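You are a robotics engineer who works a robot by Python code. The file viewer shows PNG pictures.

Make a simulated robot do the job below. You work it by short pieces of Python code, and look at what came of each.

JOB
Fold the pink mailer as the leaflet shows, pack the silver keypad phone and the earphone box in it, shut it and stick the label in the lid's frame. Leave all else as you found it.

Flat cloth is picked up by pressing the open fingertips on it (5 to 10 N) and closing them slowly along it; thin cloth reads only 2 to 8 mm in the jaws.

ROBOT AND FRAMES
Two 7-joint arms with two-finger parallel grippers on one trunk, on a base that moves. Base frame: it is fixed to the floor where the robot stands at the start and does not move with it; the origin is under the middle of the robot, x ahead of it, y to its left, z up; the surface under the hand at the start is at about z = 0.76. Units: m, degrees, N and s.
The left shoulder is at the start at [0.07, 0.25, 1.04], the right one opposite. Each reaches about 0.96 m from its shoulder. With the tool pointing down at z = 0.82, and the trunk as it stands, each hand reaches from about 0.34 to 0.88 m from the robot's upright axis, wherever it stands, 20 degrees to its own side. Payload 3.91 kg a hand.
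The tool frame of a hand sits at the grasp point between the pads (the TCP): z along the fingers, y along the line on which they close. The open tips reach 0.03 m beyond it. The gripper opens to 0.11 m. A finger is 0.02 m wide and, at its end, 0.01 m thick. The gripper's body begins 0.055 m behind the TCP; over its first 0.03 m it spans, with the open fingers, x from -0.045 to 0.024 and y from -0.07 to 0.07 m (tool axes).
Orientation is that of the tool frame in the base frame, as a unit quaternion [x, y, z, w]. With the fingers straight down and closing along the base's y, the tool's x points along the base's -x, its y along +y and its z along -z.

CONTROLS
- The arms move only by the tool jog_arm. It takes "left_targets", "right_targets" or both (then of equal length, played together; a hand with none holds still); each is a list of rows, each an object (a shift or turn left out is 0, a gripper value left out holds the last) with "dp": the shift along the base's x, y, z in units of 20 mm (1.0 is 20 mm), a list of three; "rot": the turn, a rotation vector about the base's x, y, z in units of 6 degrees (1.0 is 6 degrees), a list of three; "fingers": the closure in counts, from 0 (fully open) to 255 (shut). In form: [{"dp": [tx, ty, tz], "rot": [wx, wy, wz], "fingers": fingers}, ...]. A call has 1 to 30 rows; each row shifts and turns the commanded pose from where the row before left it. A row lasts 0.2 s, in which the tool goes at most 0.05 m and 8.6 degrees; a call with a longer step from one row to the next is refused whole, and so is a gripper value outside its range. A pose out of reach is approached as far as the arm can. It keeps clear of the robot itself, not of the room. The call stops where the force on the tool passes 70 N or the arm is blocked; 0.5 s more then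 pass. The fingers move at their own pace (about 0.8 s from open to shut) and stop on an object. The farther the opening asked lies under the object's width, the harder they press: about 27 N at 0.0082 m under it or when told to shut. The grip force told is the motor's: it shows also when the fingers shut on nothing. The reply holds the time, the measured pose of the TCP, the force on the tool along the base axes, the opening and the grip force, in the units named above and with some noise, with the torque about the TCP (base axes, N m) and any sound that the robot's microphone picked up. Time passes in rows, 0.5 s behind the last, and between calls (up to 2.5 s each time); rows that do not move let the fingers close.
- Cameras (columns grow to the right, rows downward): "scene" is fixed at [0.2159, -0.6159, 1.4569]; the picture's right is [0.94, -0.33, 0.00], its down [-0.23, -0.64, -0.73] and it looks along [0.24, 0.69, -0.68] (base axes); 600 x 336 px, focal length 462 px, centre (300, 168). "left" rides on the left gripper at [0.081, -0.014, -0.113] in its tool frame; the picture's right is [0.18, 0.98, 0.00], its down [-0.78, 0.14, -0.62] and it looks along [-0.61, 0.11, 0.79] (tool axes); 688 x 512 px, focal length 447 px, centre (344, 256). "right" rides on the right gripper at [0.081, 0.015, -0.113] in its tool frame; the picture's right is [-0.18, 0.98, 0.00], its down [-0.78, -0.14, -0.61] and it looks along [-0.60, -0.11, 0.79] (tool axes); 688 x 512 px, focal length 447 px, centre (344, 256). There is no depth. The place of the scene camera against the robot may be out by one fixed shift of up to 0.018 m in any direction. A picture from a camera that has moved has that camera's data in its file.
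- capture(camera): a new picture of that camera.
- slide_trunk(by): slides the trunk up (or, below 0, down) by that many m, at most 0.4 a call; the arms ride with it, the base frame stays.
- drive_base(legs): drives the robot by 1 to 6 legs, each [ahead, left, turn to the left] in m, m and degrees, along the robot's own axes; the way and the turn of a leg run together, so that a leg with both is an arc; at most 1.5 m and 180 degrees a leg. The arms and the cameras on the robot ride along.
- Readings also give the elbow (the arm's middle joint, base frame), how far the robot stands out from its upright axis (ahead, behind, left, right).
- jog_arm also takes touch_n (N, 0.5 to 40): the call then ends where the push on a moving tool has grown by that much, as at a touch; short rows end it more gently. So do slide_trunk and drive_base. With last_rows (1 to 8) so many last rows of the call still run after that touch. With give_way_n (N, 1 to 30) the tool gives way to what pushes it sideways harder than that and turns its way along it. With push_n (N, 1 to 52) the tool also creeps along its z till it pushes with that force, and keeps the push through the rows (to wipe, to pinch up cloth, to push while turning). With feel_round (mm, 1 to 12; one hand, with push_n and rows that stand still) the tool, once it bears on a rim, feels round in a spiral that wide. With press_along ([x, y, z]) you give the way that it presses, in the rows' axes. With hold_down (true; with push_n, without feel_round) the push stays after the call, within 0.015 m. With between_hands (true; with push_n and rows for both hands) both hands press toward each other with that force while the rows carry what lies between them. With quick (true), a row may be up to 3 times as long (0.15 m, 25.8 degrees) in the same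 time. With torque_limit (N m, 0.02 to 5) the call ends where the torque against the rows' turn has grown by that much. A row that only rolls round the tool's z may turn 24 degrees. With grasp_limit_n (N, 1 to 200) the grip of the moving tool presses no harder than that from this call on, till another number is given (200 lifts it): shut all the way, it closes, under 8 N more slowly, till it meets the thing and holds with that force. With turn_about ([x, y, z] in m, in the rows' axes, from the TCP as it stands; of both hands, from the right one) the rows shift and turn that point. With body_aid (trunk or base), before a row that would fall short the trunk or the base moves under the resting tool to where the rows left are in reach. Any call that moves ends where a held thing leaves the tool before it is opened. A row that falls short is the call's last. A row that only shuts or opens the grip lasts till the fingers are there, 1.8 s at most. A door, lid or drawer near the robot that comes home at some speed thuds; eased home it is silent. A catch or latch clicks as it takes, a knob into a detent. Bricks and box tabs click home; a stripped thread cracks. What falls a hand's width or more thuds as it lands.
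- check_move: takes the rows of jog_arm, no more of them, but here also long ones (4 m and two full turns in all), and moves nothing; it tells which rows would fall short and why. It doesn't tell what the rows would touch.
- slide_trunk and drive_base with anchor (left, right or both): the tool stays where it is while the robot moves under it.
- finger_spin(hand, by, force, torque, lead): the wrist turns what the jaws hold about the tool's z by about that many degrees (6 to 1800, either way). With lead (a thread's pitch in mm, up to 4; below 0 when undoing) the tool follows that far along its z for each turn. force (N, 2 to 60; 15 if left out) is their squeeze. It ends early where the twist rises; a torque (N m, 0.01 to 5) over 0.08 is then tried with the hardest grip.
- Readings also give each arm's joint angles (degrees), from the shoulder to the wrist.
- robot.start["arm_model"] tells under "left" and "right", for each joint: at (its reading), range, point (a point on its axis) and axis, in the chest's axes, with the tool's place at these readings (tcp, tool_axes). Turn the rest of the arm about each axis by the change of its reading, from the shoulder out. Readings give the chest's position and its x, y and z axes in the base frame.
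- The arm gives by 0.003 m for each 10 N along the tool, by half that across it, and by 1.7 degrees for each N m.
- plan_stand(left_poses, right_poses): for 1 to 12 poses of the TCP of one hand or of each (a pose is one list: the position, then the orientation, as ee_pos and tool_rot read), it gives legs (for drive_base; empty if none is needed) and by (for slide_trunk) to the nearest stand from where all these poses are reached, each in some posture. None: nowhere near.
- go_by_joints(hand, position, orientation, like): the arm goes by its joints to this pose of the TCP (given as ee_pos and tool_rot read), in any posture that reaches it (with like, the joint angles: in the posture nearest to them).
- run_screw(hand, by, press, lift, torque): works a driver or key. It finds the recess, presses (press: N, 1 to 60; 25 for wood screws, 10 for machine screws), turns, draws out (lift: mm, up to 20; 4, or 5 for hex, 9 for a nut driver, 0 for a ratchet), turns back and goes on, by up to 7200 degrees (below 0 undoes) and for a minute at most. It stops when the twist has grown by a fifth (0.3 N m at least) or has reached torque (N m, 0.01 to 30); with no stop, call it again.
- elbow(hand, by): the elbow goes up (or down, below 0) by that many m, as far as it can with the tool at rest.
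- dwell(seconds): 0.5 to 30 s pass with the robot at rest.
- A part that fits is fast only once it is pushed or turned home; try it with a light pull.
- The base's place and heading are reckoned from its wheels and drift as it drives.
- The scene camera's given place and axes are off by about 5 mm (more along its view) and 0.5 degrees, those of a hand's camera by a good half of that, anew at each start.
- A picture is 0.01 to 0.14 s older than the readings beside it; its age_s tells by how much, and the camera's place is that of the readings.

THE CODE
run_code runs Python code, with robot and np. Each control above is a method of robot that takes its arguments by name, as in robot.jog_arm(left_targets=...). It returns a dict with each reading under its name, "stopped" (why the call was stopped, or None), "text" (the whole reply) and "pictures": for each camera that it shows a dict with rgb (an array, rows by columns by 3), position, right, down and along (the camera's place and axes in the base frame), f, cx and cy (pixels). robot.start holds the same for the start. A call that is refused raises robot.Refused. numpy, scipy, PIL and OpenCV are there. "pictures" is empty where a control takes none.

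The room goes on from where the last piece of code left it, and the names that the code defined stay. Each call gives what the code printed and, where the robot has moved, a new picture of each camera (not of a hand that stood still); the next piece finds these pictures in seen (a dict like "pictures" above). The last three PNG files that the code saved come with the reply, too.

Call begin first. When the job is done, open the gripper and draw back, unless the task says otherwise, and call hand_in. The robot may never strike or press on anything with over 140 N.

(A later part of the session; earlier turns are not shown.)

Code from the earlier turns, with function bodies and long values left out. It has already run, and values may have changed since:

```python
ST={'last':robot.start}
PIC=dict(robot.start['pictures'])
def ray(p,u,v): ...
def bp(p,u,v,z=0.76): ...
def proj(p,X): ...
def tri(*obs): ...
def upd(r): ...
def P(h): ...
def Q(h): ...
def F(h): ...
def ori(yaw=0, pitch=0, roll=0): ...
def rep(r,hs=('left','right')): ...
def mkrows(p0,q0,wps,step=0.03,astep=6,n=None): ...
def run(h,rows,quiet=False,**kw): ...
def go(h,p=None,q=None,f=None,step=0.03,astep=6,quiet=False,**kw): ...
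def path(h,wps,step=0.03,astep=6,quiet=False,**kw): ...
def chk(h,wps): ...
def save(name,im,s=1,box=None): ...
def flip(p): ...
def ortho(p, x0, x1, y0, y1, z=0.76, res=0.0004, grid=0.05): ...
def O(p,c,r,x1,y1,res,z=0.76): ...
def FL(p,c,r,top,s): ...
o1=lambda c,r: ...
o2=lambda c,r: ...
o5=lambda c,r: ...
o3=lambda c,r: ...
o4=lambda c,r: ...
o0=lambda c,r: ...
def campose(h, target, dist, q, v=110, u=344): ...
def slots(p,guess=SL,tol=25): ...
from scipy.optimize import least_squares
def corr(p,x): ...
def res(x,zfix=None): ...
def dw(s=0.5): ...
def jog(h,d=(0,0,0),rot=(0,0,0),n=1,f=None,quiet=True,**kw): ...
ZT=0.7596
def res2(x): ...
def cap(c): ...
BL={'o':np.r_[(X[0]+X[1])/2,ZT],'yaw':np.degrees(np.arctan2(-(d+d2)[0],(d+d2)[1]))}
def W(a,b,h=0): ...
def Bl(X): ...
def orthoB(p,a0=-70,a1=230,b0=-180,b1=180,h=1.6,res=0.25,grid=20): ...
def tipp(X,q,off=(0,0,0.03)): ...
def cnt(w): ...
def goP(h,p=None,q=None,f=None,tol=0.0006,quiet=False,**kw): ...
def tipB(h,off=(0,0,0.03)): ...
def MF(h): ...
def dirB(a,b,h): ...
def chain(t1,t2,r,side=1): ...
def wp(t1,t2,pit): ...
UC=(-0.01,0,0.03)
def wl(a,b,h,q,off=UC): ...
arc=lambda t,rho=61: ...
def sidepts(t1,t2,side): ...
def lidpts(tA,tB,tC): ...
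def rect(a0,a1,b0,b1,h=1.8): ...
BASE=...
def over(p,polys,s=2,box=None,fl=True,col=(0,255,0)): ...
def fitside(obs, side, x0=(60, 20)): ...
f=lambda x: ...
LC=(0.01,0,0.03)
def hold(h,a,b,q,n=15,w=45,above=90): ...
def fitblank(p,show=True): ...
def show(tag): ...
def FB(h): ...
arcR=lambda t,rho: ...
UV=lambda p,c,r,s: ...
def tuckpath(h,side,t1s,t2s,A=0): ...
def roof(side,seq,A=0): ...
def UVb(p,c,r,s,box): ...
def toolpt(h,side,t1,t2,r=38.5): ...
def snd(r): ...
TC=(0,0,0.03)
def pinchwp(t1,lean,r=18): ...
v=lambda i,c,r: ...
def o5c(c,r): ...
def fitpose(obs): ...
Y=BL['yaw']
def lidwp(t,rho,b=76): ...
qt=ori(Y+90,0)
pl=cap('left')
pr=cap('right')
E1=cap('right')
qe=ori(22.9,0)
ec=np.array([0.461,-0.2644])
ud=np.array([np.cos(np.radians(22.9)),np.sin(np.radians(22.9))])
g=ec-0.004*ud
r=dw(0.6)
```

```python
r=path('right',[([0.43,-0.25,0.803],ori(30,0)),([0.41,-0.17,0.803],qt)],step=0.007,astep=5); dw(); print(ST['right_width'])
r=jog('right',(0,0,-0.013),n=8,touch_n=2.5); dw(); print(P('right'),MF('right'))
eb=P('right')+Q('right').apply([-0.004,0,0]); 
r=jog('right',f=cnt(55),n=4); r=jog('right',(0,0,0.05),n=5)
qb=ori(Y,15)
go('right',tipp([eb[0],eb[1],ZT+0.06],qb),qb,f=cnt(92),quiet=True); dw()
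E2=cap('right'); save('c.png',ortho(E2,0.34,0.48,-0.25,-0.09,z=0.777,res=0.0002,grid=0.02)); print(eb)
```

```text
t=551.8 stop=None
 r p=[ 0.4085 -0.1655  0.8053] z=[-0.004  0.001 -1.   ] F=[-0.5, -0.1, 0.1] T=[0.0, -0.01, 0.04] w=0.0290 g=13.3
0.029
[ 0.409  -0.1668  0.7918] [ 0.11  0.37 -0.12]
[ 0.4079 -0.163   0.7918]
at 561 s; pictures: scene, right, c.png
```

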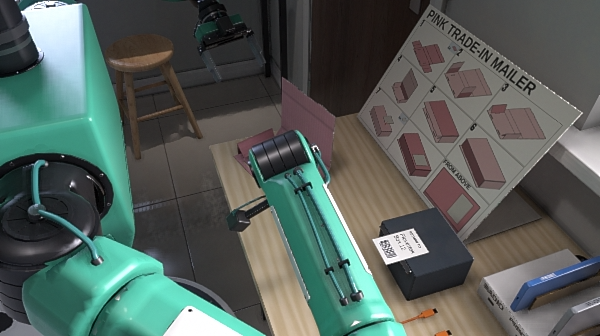

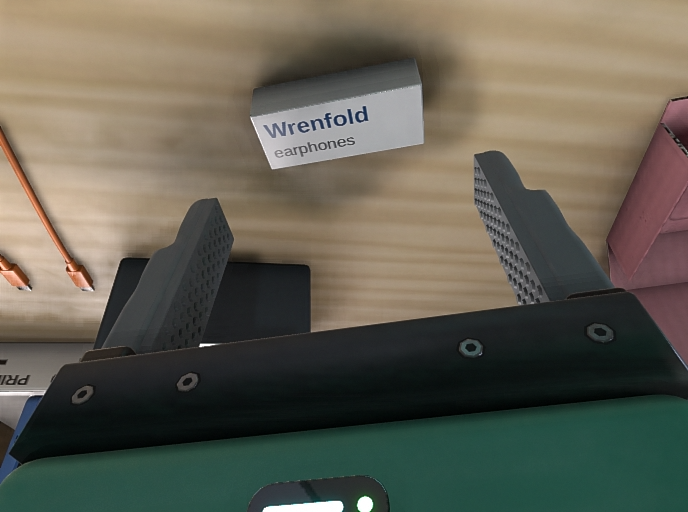

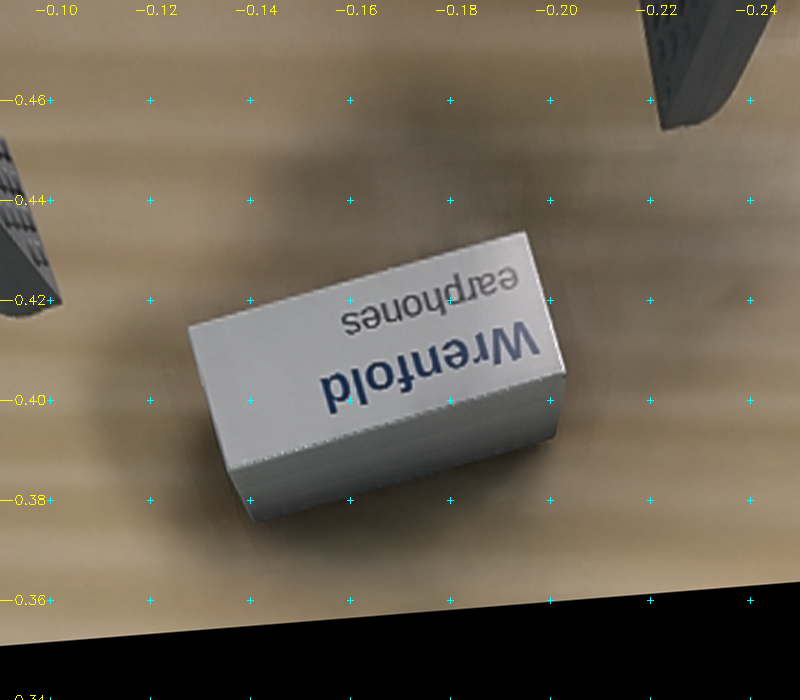

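```python
qb=ori(15.9,15); fw=np.array([np.cos(np.radians(15.9)),np.sin(np.radians(15.9)),0])
tg=np.array([0.410,-0.1654,ZT+0.005])+0.0015*fw
goP('right',tipp(tg+[0,0,0.022],qb),qb,step=0.012,quiet=True)
goP('right',tipp(tg,qb),qb,step=0.004,touch_n=3)
r=jog('right',f=cnt(63.5),n=4); r=dw(0.8); print(ST['right_width'],ST['right_gripper_force'])
off_e=Q('right').inv().apply(np.array([0.410,-0.1654,ZT])-P('right')); off_e[1]=0; print(off_e)
r=jog('right',(0,0,0.008),n=4); r=dw(0.6); print(P('right'),MF('right'),ST['right_width'],ST['right_gripper_force'],r['stopped'])
qb2=ori(Y,15)
if ST['right_width']>0.06:
    r=path('right',[(tipp([0.41,-0.15,ZT+0.048],qb2,off_e),qb2),wl(10,-120,48,qb2,off_e),wl(15,0,48,qb2,off_e)],step=0.009); dw()
    r=path('right',[wl(28.5,0,26,qb2,off_e)],step=0.004,touch_n=3); dw(); print(tipB('right',off_e),ST['right_width'])
    pr=cap('right'); save('a.png',over(pr,BASE+[rect(-35,35,-58,58)],1.6))
    pl=cap('left'); save('b.png',over(pl,BASE+lidpts(50,38,0),2.5,(100,0,450,330)))
```

```text
t=568.3 stop=None
 r p=[ 0.4033 -0.1679  0.7939] z=[ 0.248  0.074 -0.966] F=[-0.2, -0.5, 0.2] T=[-0.01, 0.02, 0.02] w=0.0919 g=0.0
   err mm [-0.7 -0.8  0.3] tipB [ -88.6 -240.5    5.3]
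0.0685 16.4
[0.0022 0.     0.0355]
[ 0.4029 -0.1664  0.8022] [ 0.13  0.09 -0.08] 0.0685 15.9 None
t=580.0 stop=None
 r p=[0.4353 0.0915 0.8434] z=[ 0.248  0.071 -0.966] F=[0.7, -0.2, 0.0] T=[0.03, -0.02, -0.01] w=0.0685 g=15.9
t=582.4 stop=None
 r p=[0.4501 0.0949 0.82  ] z=[ 0.252  0.071 -0.965] F=[-0.9, -0.2, 0.1] T=[0.0, 0.0, 0.03] w=0.0685 g=16.0
[30.0402 -1.7768 25.5404] 0.0685
at 583 s; pictures: scene, right, a.png, b.png
```

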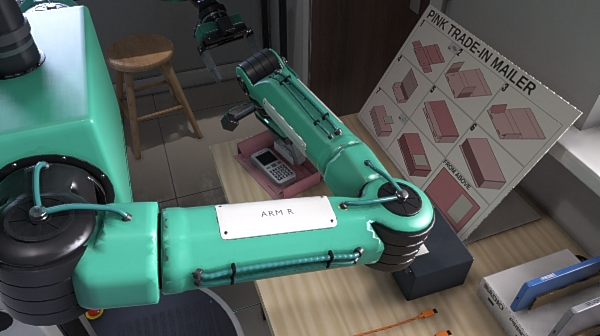

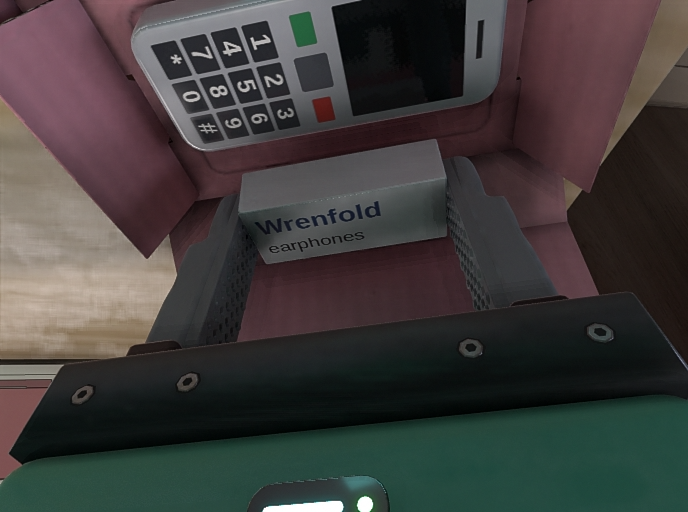

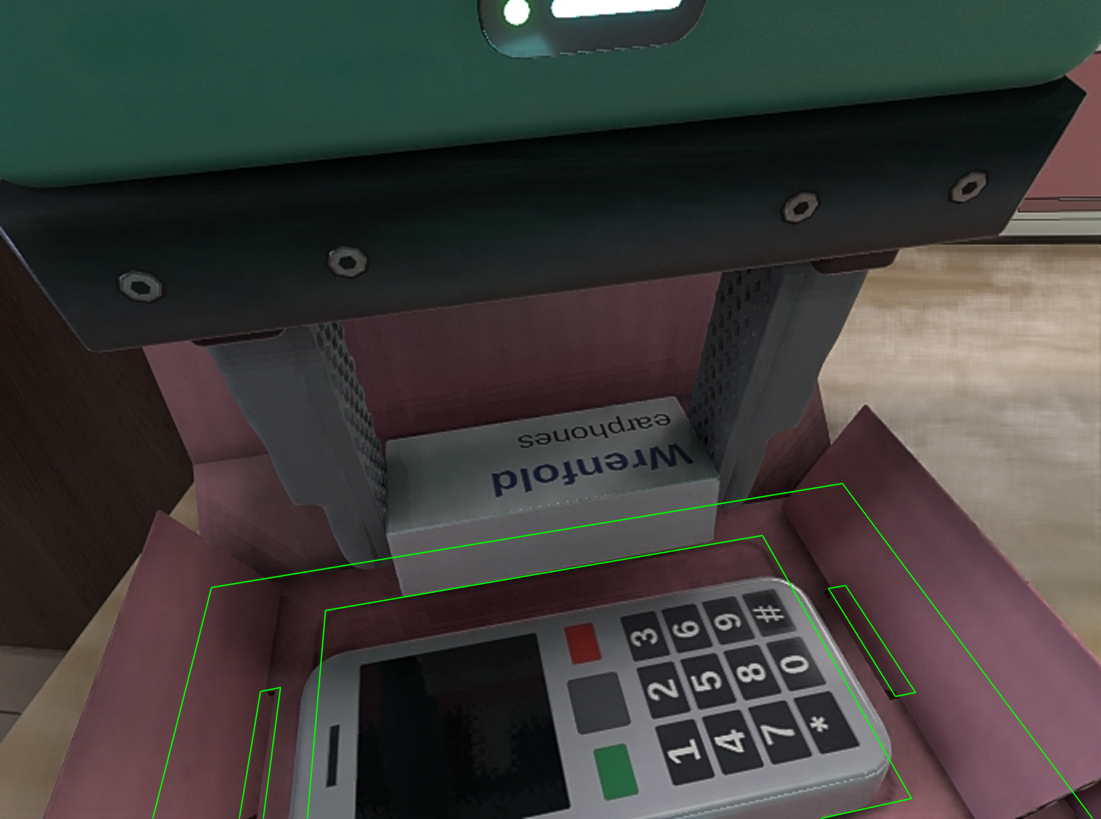

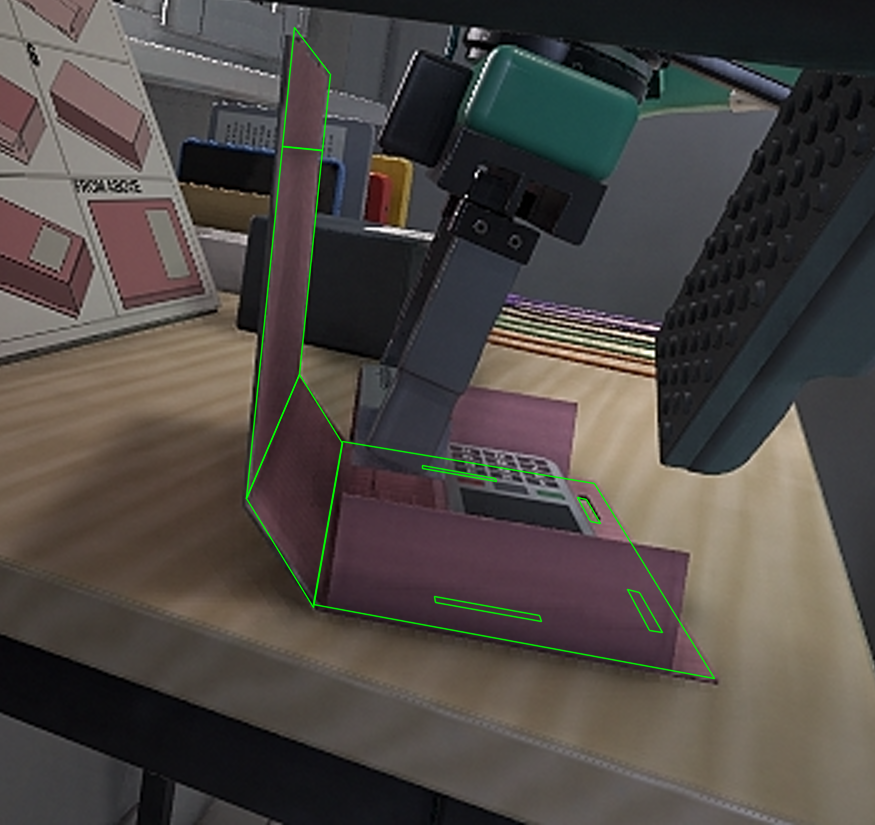

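```python
r=goP('right',*wl(28,0,8,qb2,off_e),step=0.003,touch_n=3); print(tipB('right',off_e))
r=jog('right',(0,0,-0.009),n=7,touch_n=2); dw(); print(tipB('right',off_e),MF('right'))
r=jog('right',f=cnt(82),n=4); print(ST['right_width'],snd(r))
r=jog('right',dirB(-0.005,0,0.035),n=6); 
go('right',*wl(0,0,85,ori(Y+5,8),TC),f=0,quiet=True,step=0.015); dw()
pr=cap('right'); save('a.png',orthoB(pr,a0=-80,a1=80,b0=-110,b1=110,h=17,res=0.2)); fitblank(pr)
pl=cap('left'); save('b.png',over(pl,BASE+lidpts(50,38,0),2.5,(100,0,450,330)))
```

```text
t=586.6 stop=None
 r p=[0.4471 0.0933 0.8011] z=[ 0.25   0.071 -0.966] F=[0.4, 0.4, 0.3] T=[0.03, -0.04, -0.01] w=0.0685 g=15.7
   err mm [-0.7 -2.6 -1.4] tipB [27.3 -2.4 12.5]
[26.6488 -2.4086  6.6276]
t=588.6 stop=stopped in row 7 (right hand): the force on the tool changed by as much as was asked; the commanded pose now lies on the row's line, as far along as the tool got
 r p=[0.4469 0.0951 0.7962] z=[ 0.248  0.073 -0.966] F=[0.0, 0.5, 0.5] T=[-0.01, 0.0, -0.02] w=0.0685 g=15.8
[26.7064 -0.4447  1.7276] [ 0.08  0.02 -0.32]
0.0826 []
{}
at 594 s; pictures: scene, right, a.png, b.png
```

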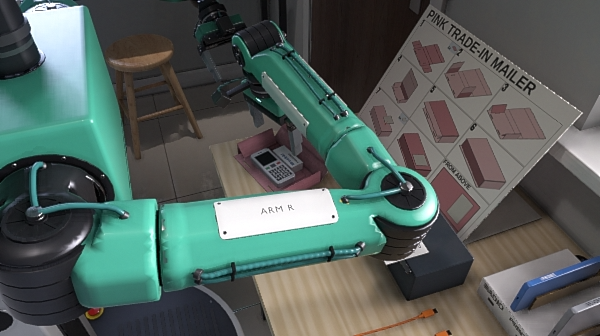

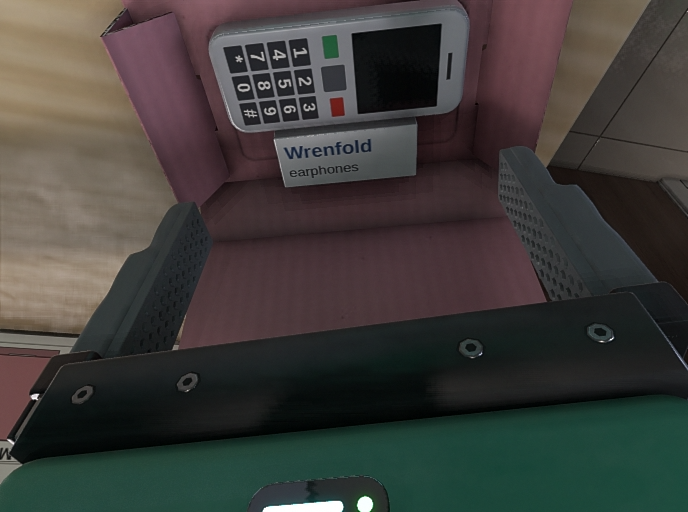

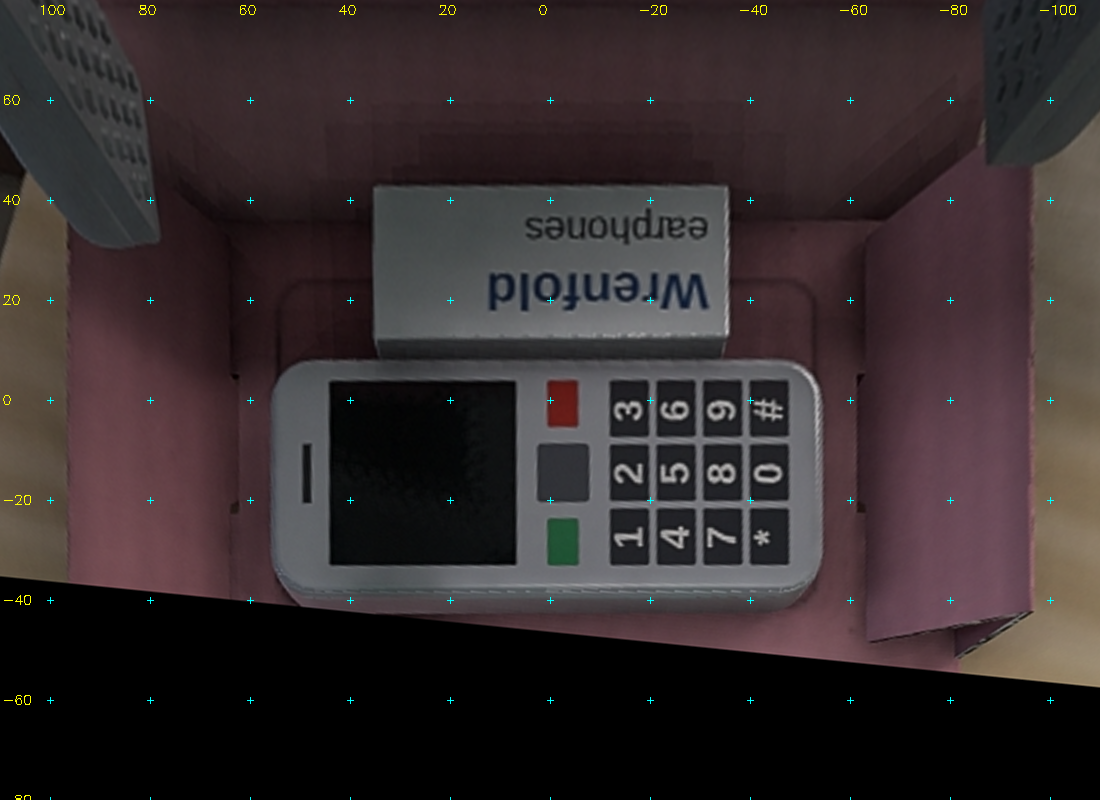

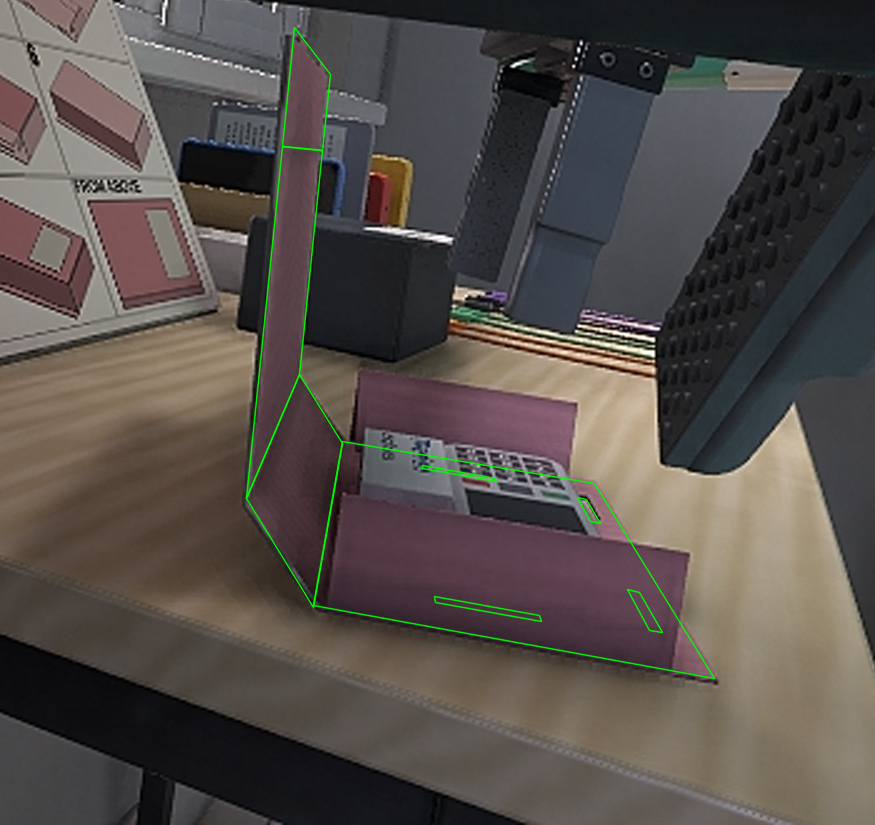

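```python
qH=ori(Y,48); qB=ori(Y-165,38)
chk('right',[wl(-20,0,70,qH,LC),wl(-14,0,16,qH,LC)])
chk('left',[wl(110,200,110,ori(Y-120,40)),wl(120,20,60,qB),wl(75,10,22,qB),wl(48,10,30,qB)])
for pit in (60,75,85):
    q=ori(0,pit); print('label pick',pit); chk('right',[([0.44,-0.2,0.92],ori(0,45)),(tipp([0.51,-0.23,0.8335],q),q)])
    q=ori(Y,pit); print('label place',pit); chk('right',[wl(-60,-60,80,ori(Y,45),TC),wl(-35,-50,45,q,TC)])
print(ST['last']['text'])
```

```text
every row is in reach
every row is in reach
label pick 60
right hand would fall short: row 1, 2 (row 1: joint 4 at its end (1 is at the shoulder); short by 0.07 m and 10.0 degrees; the last pose is in reach with the trunk moved by 0.05 m; with body_aid the robot looks for a place from which the rows are in reach)
label place 60
every row is in reach
label pick 75
right hand would fall short: row 1, 2 (row 1: joint 4 at its end (1 is at the shoulder); short by 0.07 m and 10.0 degrees; the last pose is in reach with the trunk moved by 0.05 m; with body_aid the robot looks for a place from which the rows are in reach)
label place 75
every row is in reach
label pick 85
right hand would fall short: row 1, 2 (row 1: joint 4 at its end (1 is at the shoulder); short by 0.07 m and 10.0 degrees; another posture of the arm reaches the last pose; with body_aid the robot looks for a place from which the rows are in reach)
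label place 85
every row is in reach
t: 593.6
left_ee_pos: [0.4135, 0.3554, 0.8791]
left_tool_rot: [0.543, 0.727, -0.252, 0.338]
left_contact_force: [0.4, -0.7, 0.7]
left_mean force: [0.21, 0.18, 0.4]
left_torque: [0.02, -0.02, 0.0]
left_width: 0.1101
left_gripper_force: 0.1
left_joint angles: [81.7, 97.9, -88.5, 126.0, 129.7, -52.7, -62.4]
left_elbow: [0.0345, 0.6483, 1.0486]
right_ee_pos: [0.425, 0.0869, 0.8722]
right_tool_rot: [-0.187, 0.98, 0.014, 0.072]
right_contact_force: [0.3, 0.2, 0.3]
right_mean force: [0.03, 0.1, 0.1]
right_torque: [0.03, -0.02, 0.0]
right_width: 0.1095
right_gripper_force: 0.0
right_joint angles: [82.8, 7.3, -80.0, 112.5, 78.1, -99.8, 81.0]
right_elbow: [0.4687, -0.2803, 0.9906]
trunk travel left (down, up): [-0.474, 0.466]
robot x, y, heading: [-0.0005, -0.0019, 0.2]
stands out: [0.537, 0.29, 0.721, 0.35]
chest position: [0.0032, 0.0012, 1.0376]
chest axes: [[1.0, 0.0, -0.0028], [0.0, 1.0, -0.0019], [0.0028, 0.0019, 1.0]]
at 594 s; pictures: scene
```

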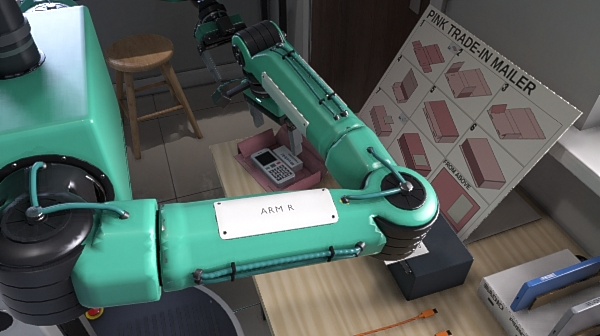

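```python
path('right',[wl(-25,0,75,ori(Y,28),LC)+(cnt(94),),wl(-18,0,55,qH,LC)],quiet=True)
goP('right',*wl(-15,0,23,qH,LC),step=0.008,quiet=True)
r=jog('right',(0,0,-0.012),n=7,touch_n=3)
r=jog('right',n=7,push_n=17,press_along=[0,0,-1],hold_down=True); print(tipB('right',LC),FB('right'))
r=path('left',[wl(140,200,100,ori(Y-120,42))+(255,),wl(135,90,70,ori(Y-150,40)),wl(115,10,45,qB)],quiet=True,step=0.02)
dw(); pl=cap('left'); save('b.png',over(pl,BASE+lidpts(50,38,0),1.6))
```

```text
t=600.7 stop=stopped in row 6 (right hand): the force on the tool changed by as much as was asked; the commanded pose now lies on the row's line, as far along as the tool got
 r p=[0.3997 0.0823 0.8044] z=[ 0.717  0.212 -0.664] F=[0.5, 0.8, -0.2] T=[-0.02, 0.0, -0.04] w=0.0943 g=0.1
[-13.9853   0.1781  16.8548] [-0.1862  0.0757 15.91  ]
at 607 s; pictures: scene, right, left, b.png
```

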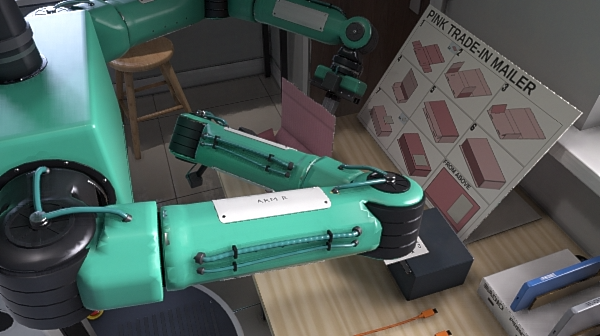

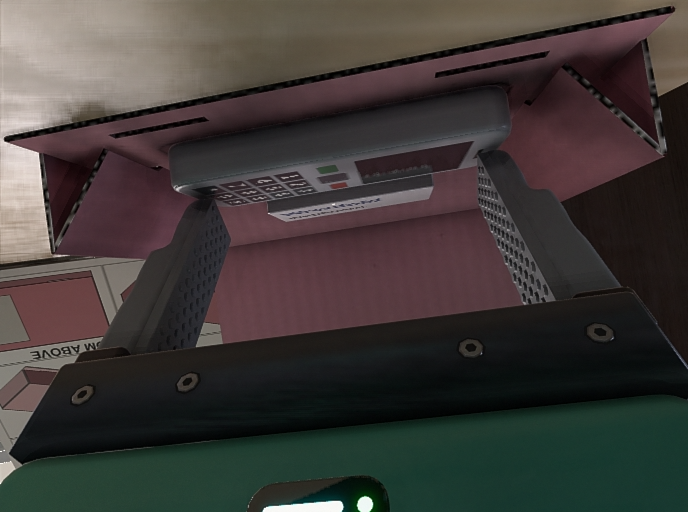

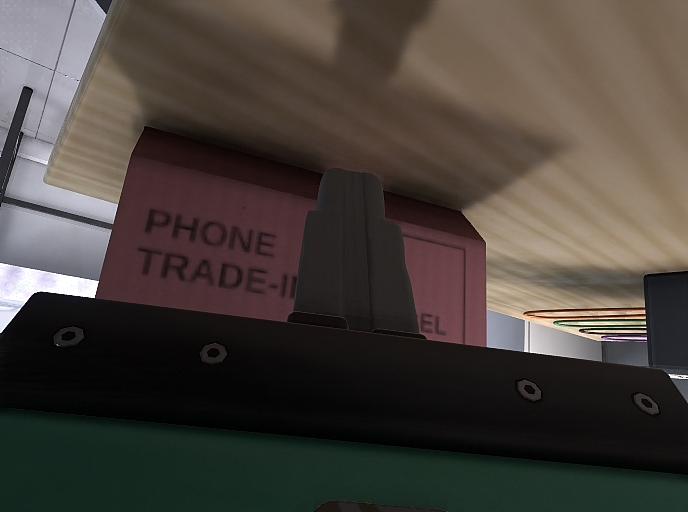

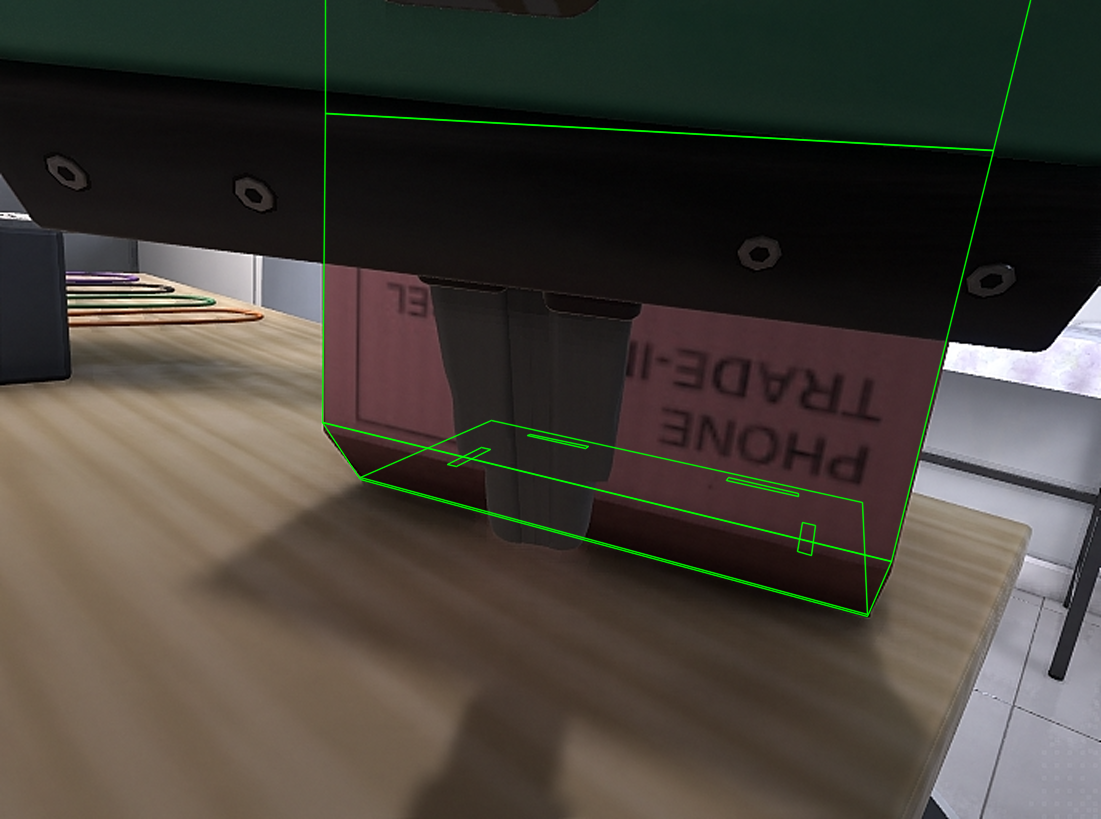

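```python
def bw(t,r=29): 
    t=np.radians(t); return wl(49+r*np.cos(t)+np.sin(t)+2.5,3,1+r*np.sin(t)-np.cos(t),qB)
goP('left',*wl(82,3,21,qB),step=0.008,quiet=True,touch_n=5)
for t in (52,62,72,80,87):
    r=path('left',[bw(t)],step=0.002,quiet=True,touch_n=10); dw(); print(t,tipB('left',UC),FB('left'),FB('right'),snd(r))
    if r['stopped'] or np.linalg.norm(FB('left'))>11: break
pl=cap('left'); save('b.png',over(pl,BASE+lidpts(87,38,0),1.6))
```

```text
52 [70.4355  2.4044 21.8429] [ 0.4542 -0.2277 -0.1   ] [ 0.2313 -0.0995 16.77  ] []
62 [66.3831  2.4033 24.313 ] [ 3.8199  0.7923 -4.04  ] [ 0.1001 -0.5091 16.26  ] []
72 [61.4428  2.9962 28.5715] [ 3.5726 -0.365  -5.78  ] [-0.3481  0.0922 16.21  ] []
80 [58.4397  2.3378 31.3285] [ 4.3204 -1.1172 -3.73  ] [-0.2257  0.1186 16.49  ] []
87 [53.7694  3.3775 31.277 ] [ 5.4677 -2.0704  0.02  ] [ 0.2167 -0.043  16.69  ] []
at 620 s; pictures: scene, left, b.png
```

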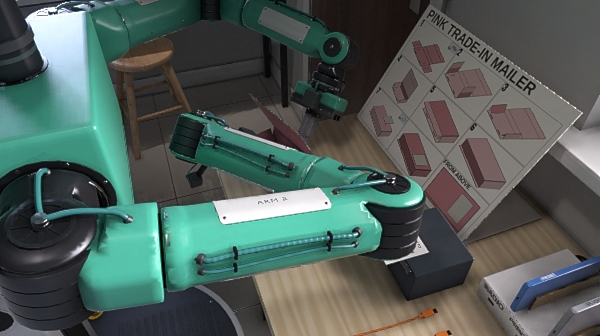

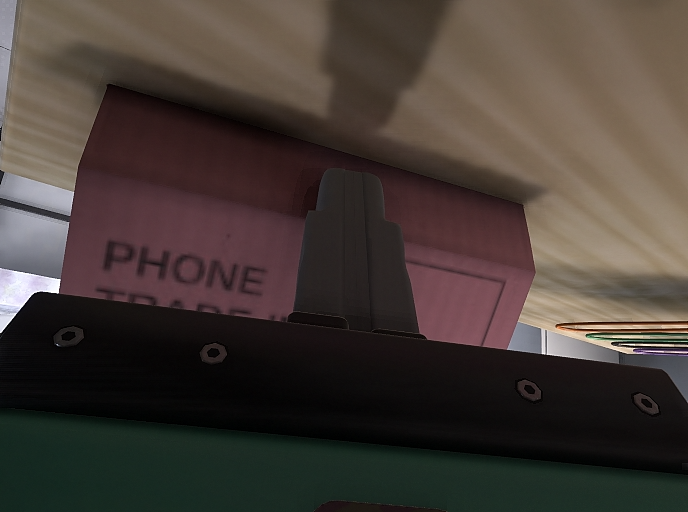

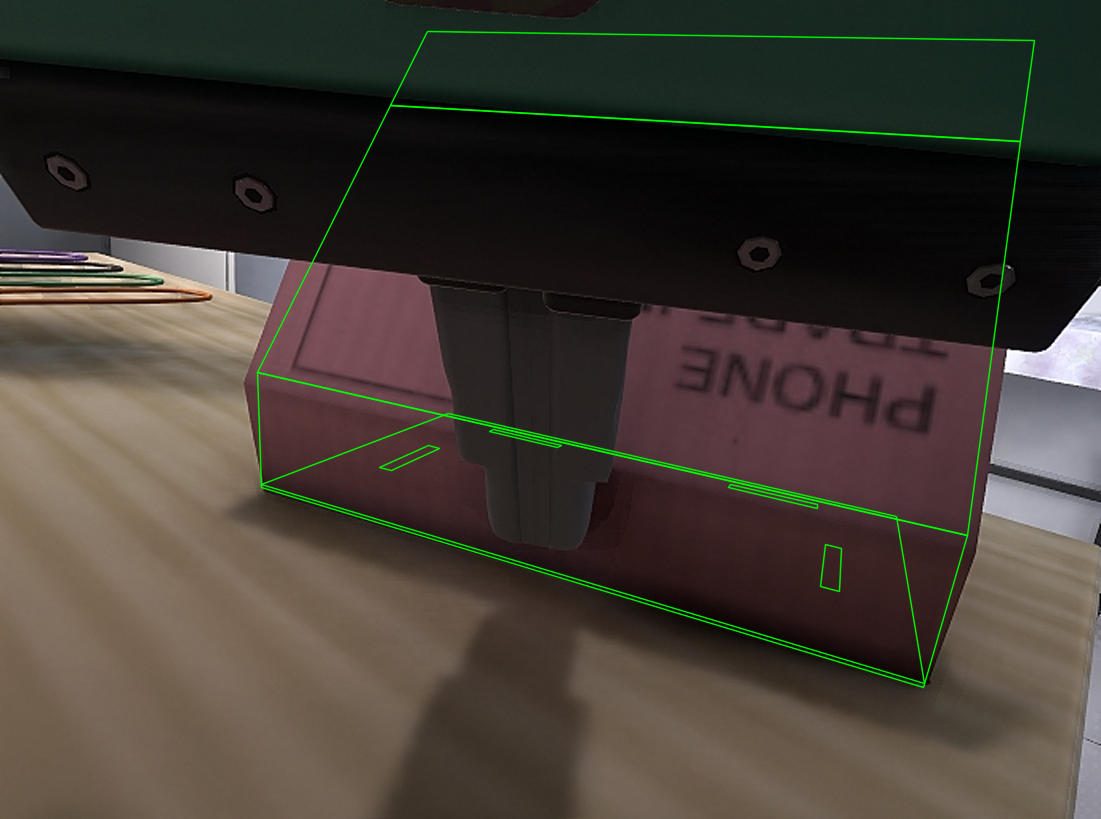

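```python
def fitlid(obs,x0):
    def f(x):
        S=lidpts(*np.r_[x,np.zeros(3-len(x))]); d={'Bl':S[0][1],'Br':S[0][2],'Cl':S[1][1],'Cr':S[1][2],'El':S[2][1],'Er':S[2][2]}
        return np.concatenate([proj(p,W(*d[n]))-[u,v] for p,n,u,v in obs])
    s=least_squares(f,x0); return s.x,s.fun
print(fitlid([(pl,'Bl',77,166),(pl,'Br',535,272)],[80]))
for i in range(5):
    r=jog('left',dirB(-0.0018,0,-0.0002),n=2); s=snd(r); dw(); print(tipB('left',UC),FB('left'),FB('right'),s)
    if FB('left')[0]>7.5: break
pl=cap('left'); save('b.png',over(pl,BASE+lidpts(90,38,0),1.6))
```

```text
(array([76.5395]), array([3.7443, 0.6942, 2.7492, 2.7848]))
[52.4769  4.066  32.0249] [ 5.4421 -1.5208  2.5   ] [-0.3989  0.0967 16.37  ] []
[49.9055  4.2464 31.5115] [ 5.084  -0.1537  2.07  ] [ 0.1372  0.1472 16.31  ] []
[48.5959  3.6942 32.0115] [ 4.9219 -1.3049  3.13  ] [ 0.4609 -0.2401 16.27  ] []
[46.2164  3.8181 31.3983] [4.7152 1.2477 0.86  ] [-0.2062 -0.3458 15.6   ] []
[47.579   3.9512 29.877 ] [ 7.5095 -0.2015  2.63  ] [ 0.2631  0.256  16.2   ] []
at 626 s; pictures: scene, left, b.png
```

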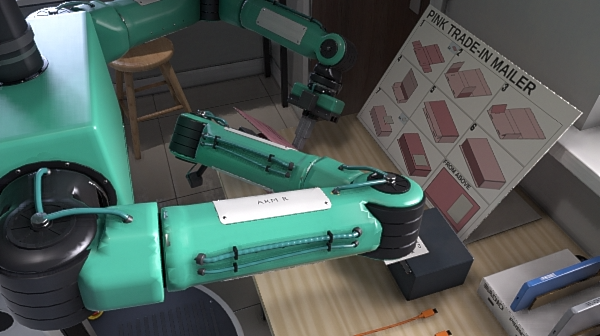

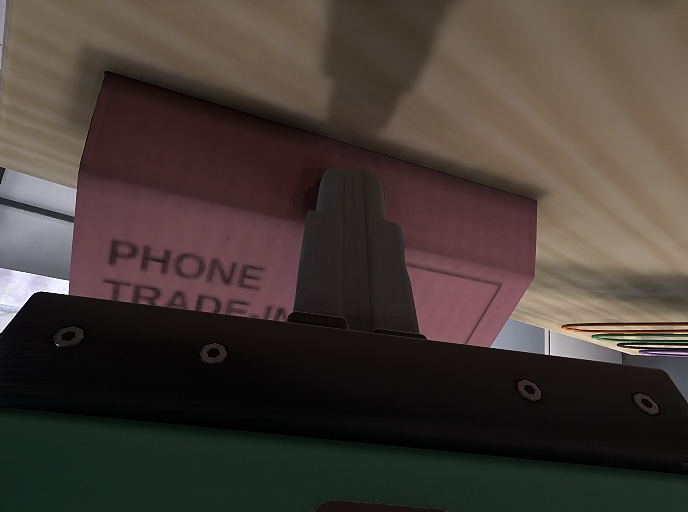

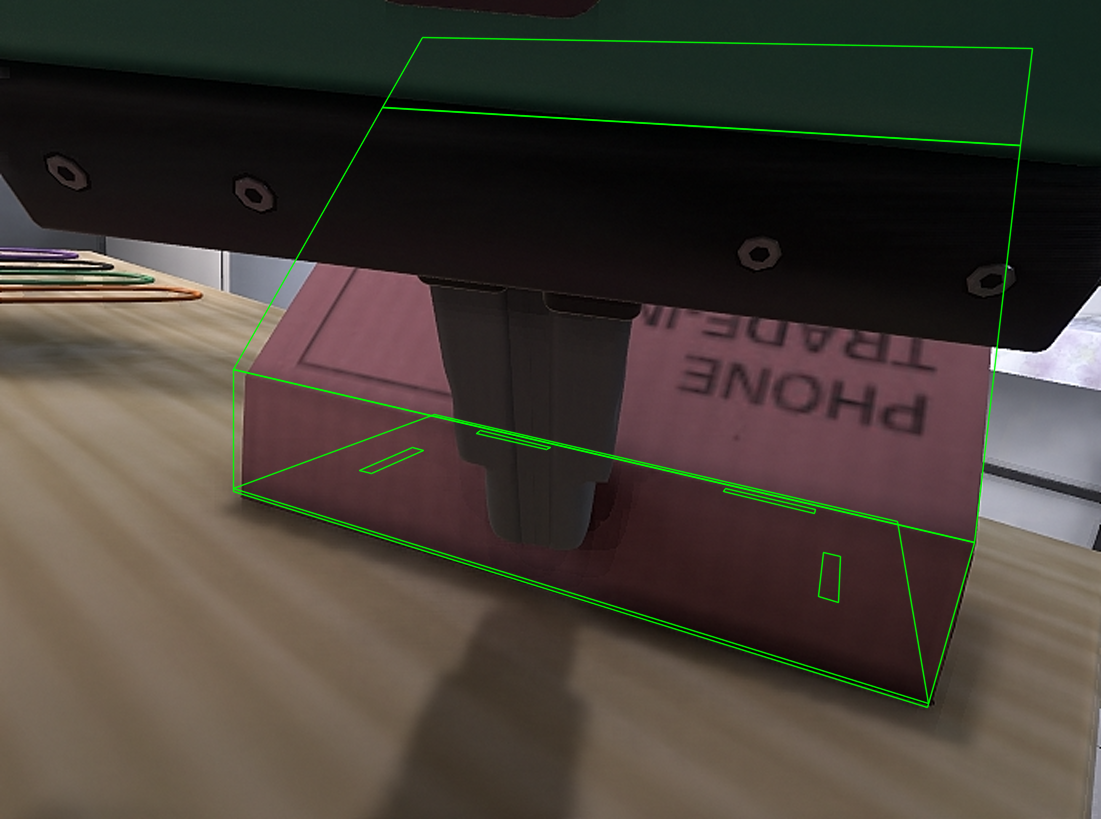

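```python
r=path('left',[wl(75,3,33,qB)],step=0.005,quiet=True)
r=path('left',[wl(110,30,70,qB),wl(110,140,100,ori(Y-130,42)),wl(30,200,100,ori(Y-90,48))+(0,)],quiet=True,step=0.02); dw()
pl=cap('left'); save('b.png',over(pl,BASE+lidpts(90,38,0),2.5,(100,0,500,330)))
```

```text
at 632 s; pictures: scene, left, b.png
```

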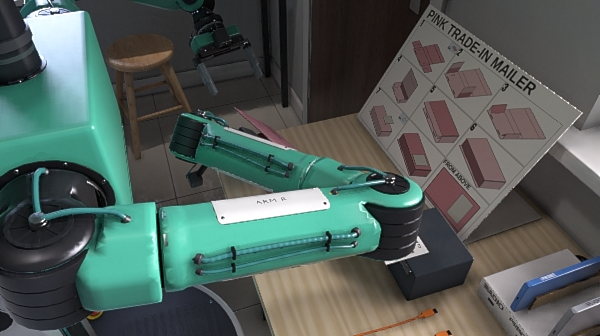

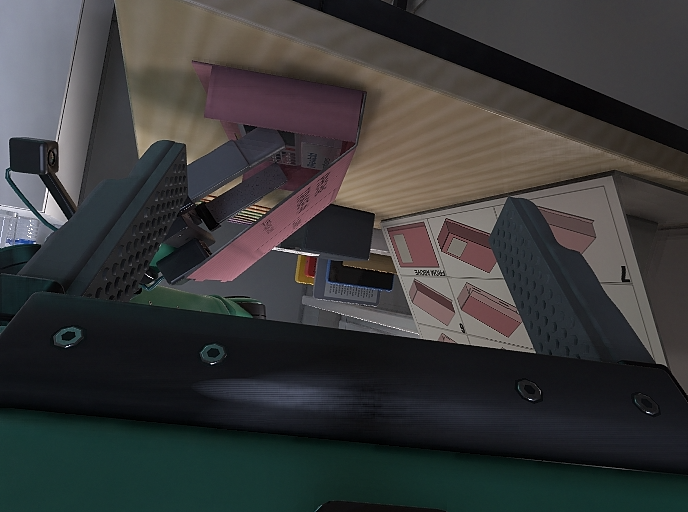

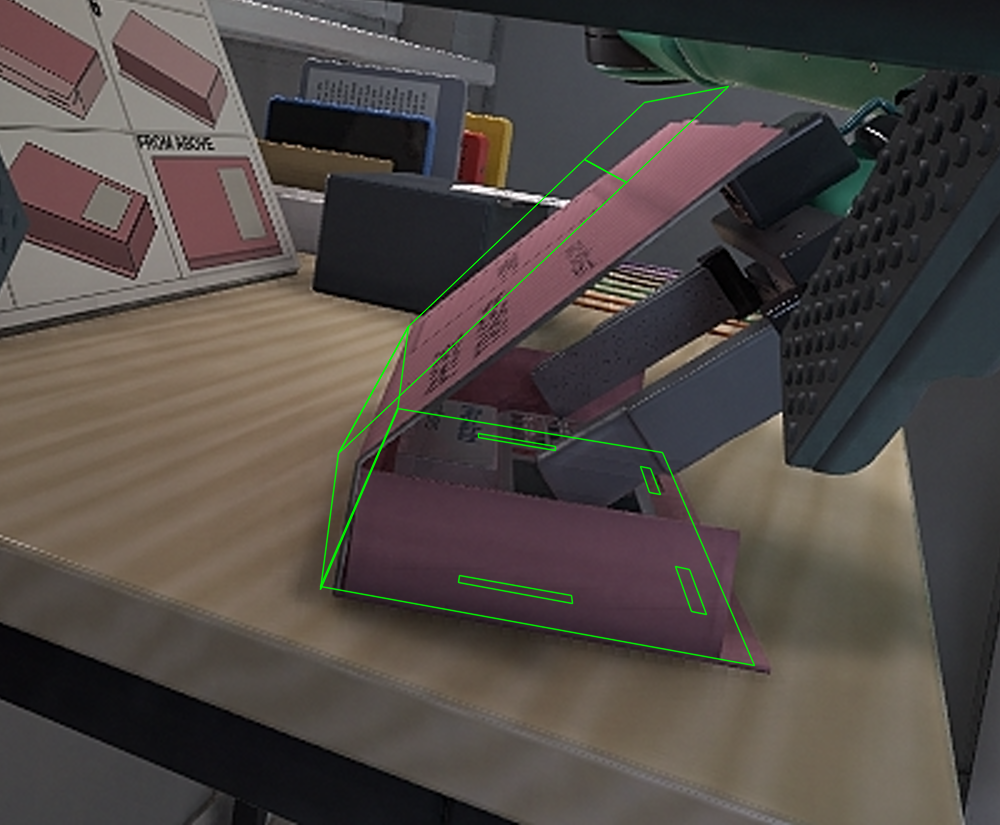

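```python
r=jog('right',dirB(-0.002,0,0.008),n=3)
r=jog('right',dirB(-0.05,0,0.006),n=8,touch_n=4)
r=jog('right',dirB(-0.03,-0.02,0.02),n=5,touch_n=4); dw(); rep(ST['last'],('right',))
pl=cap('left'); save('b.png',over(pl,BASE+lidpts(92,45,0),2.5,(100,0,500,330)))
pr=cap('right'); save('a.png',over(pr,BASE+lidpts(92,45,0),1.6))
```

```text
t=638.0 stop=None
 r p=[0.327  0.04   0.8303] z=[ 0.716  0.213 -0.665] F=[0.3, -0.1, 0.2] T=[0.0, 0.01, 0.0] w=0.0943 g=0.2
at 638 s; pictures: scene, right, b.png, a.png
```

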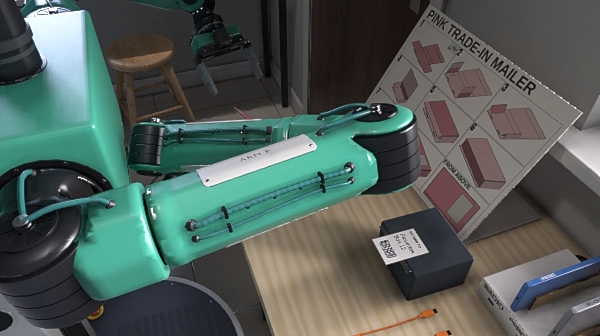

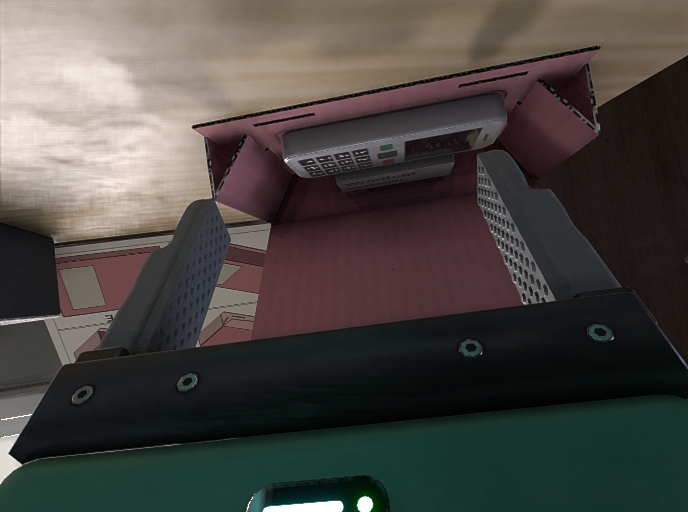

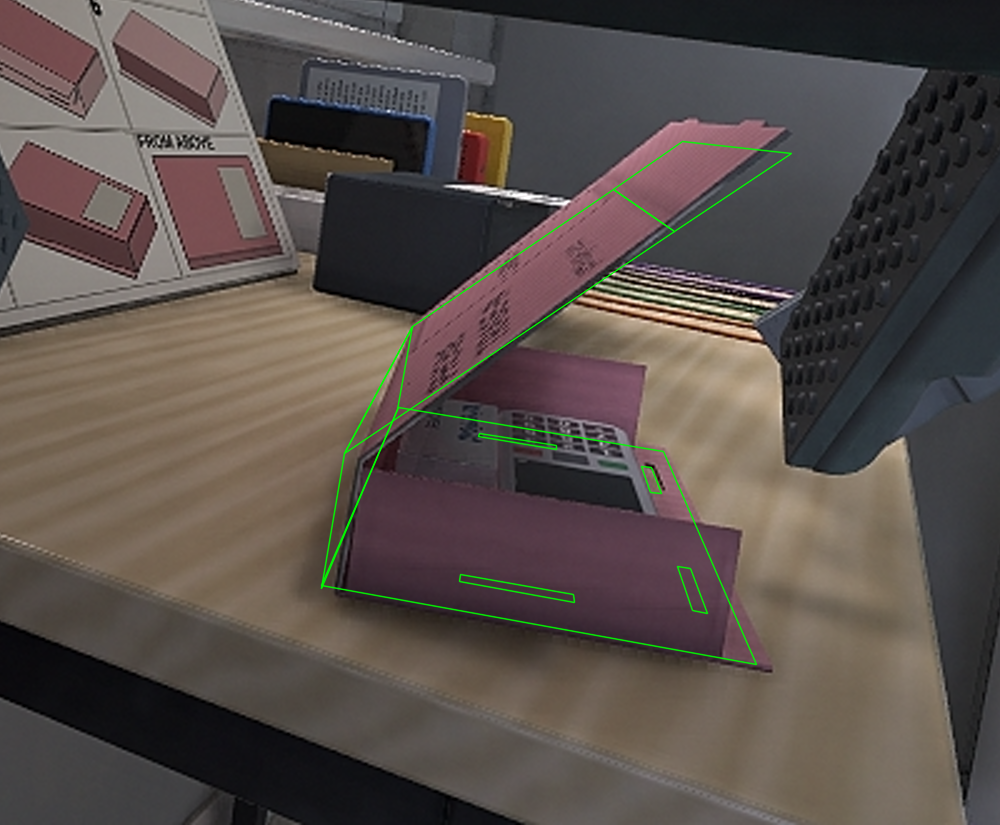

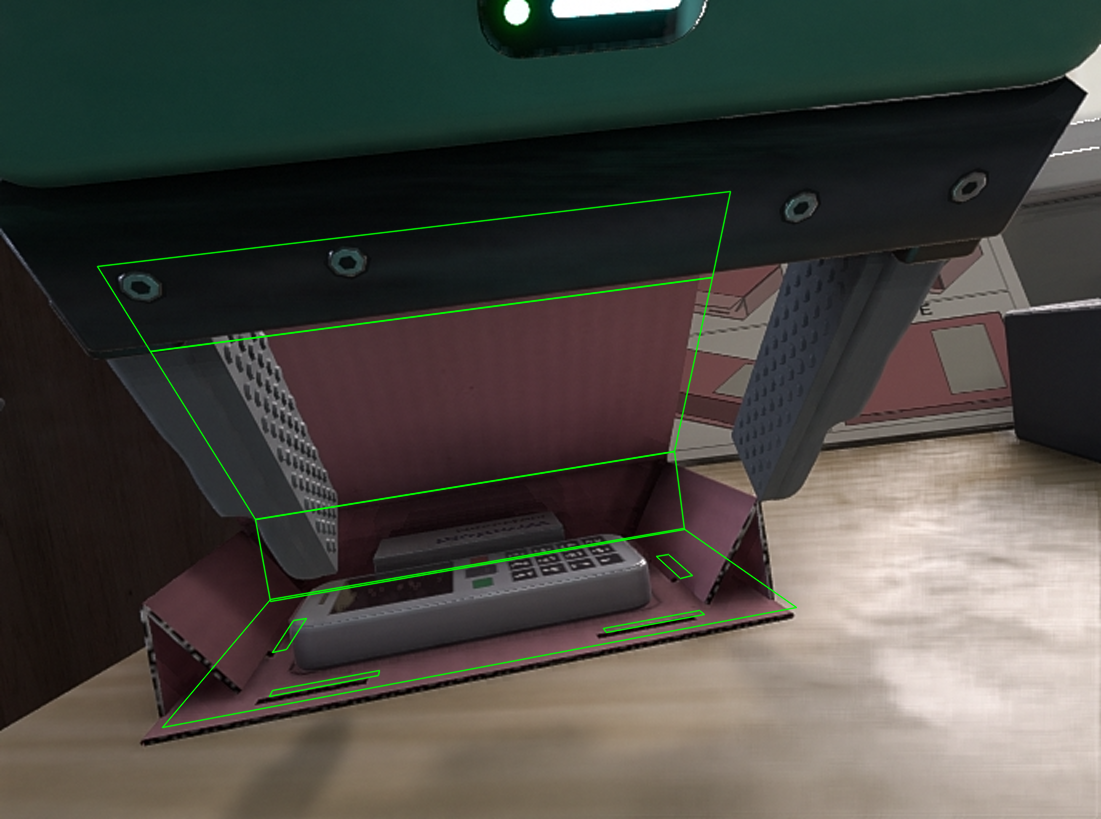

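```python
pr=PIC['right']; pl=PIC['left']; bx=(100,0,500,330)
fitpose([(pr,X,*UV(pr,c,r,1.6)) for X,c,r in (((-58,88.5,1.8),142,741),((-58,-88.5,1.8),794,614),((-46.5,89,34),142,609),((-46.5,-89,34),760,496))]+
        [(pl,X,*UVb(pl,c,r,2.5,bx)) for X,c,r in (((-58,88.5,1.8),773,667),((-46.5,89,34),741,532),((-46.5,-89,34),645,366),((49,88.5,1),335,593))])
Y=BL['yaw']
print(fitlid([(pl,n,*UVb(pl,c,r,2.5,bx)) for n,c,r in (('Bl',361,461),('Br',415,327),('El',790,131),('Er',668,123))],[92,42,0]))
def lw(phi,pit,d=42,off=0):
    t=np.radians(phi); n=np.array([np.sin(t),-np.cos(t)])
    c=np.array([47.8,36])+d*np.array([np.cos(t),np.sin(t)])+(1+off)*n
    return wl(c[0],0,c[1],ori(Y-180,pit),TC if abs(180-phi-pit)<1 else LC if pit>180-phi else UC)
def lw(phi,d=42,off=0):
    t=np.radians(phi); n=np.array([np.sin(t),-np.cos(t)])
    c=np.array([47.8,36])+d*np.array([np.cos(t),np.sin(t)])+(1+off)*n
    return wl(c[0],0,c[1],ori(Y-180,180-phi+ (0 if phi<165 else (phi-165)*0.6)),LC)
chk('left',[wl(110,140,120,ori(Y-135,42)),lw(133,off=30),lw(133),lw(155),lw(180)])
go('right',*wl(-110,-30,70,ori(Y,42),LC),quiet=True)
path('left',[wl(110,140,120,ori(Y-135,42))+(cnt(50),),lw(133,off=35)],quiet=True,step=0.02)
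goP('left',*lw(133,off=6),step=0.008)
```

```text
shift [-3.588   2.4266  0.5958] res [-2.4  2.3  2.   1.6  0.8  4.  -1.2  0.5 -0.8 -2.6 -2.5 -1.3 -2.7 -1.7  0.5 -1.9] {'o': array([0.4241, 0.0925, 0.7596]), 'yaw': np.float64(17.019838410638485)}
(array([ 92.7043,  44.4243, -16.1741]), array([ 0.8032, -0.2377, -1.0312, -0.9744,  1.4669,  0.8663, -2.4878, -1.4406]))
every row is in reach
t=645.7 stop=None
 l p=[0.4621 0.1032 0.8604] z=[-0.698 -0.216 -0.682] F=[-0.6, 0.0, -0.7] T=[-0.04, -0.01, -0.02] w=0.0500 g=0.0
   err mm [ 0.3 -0.8  1.5] tipB [17.5 -0.9 80.3]
at 646 s; pictures: scene, right, left
```

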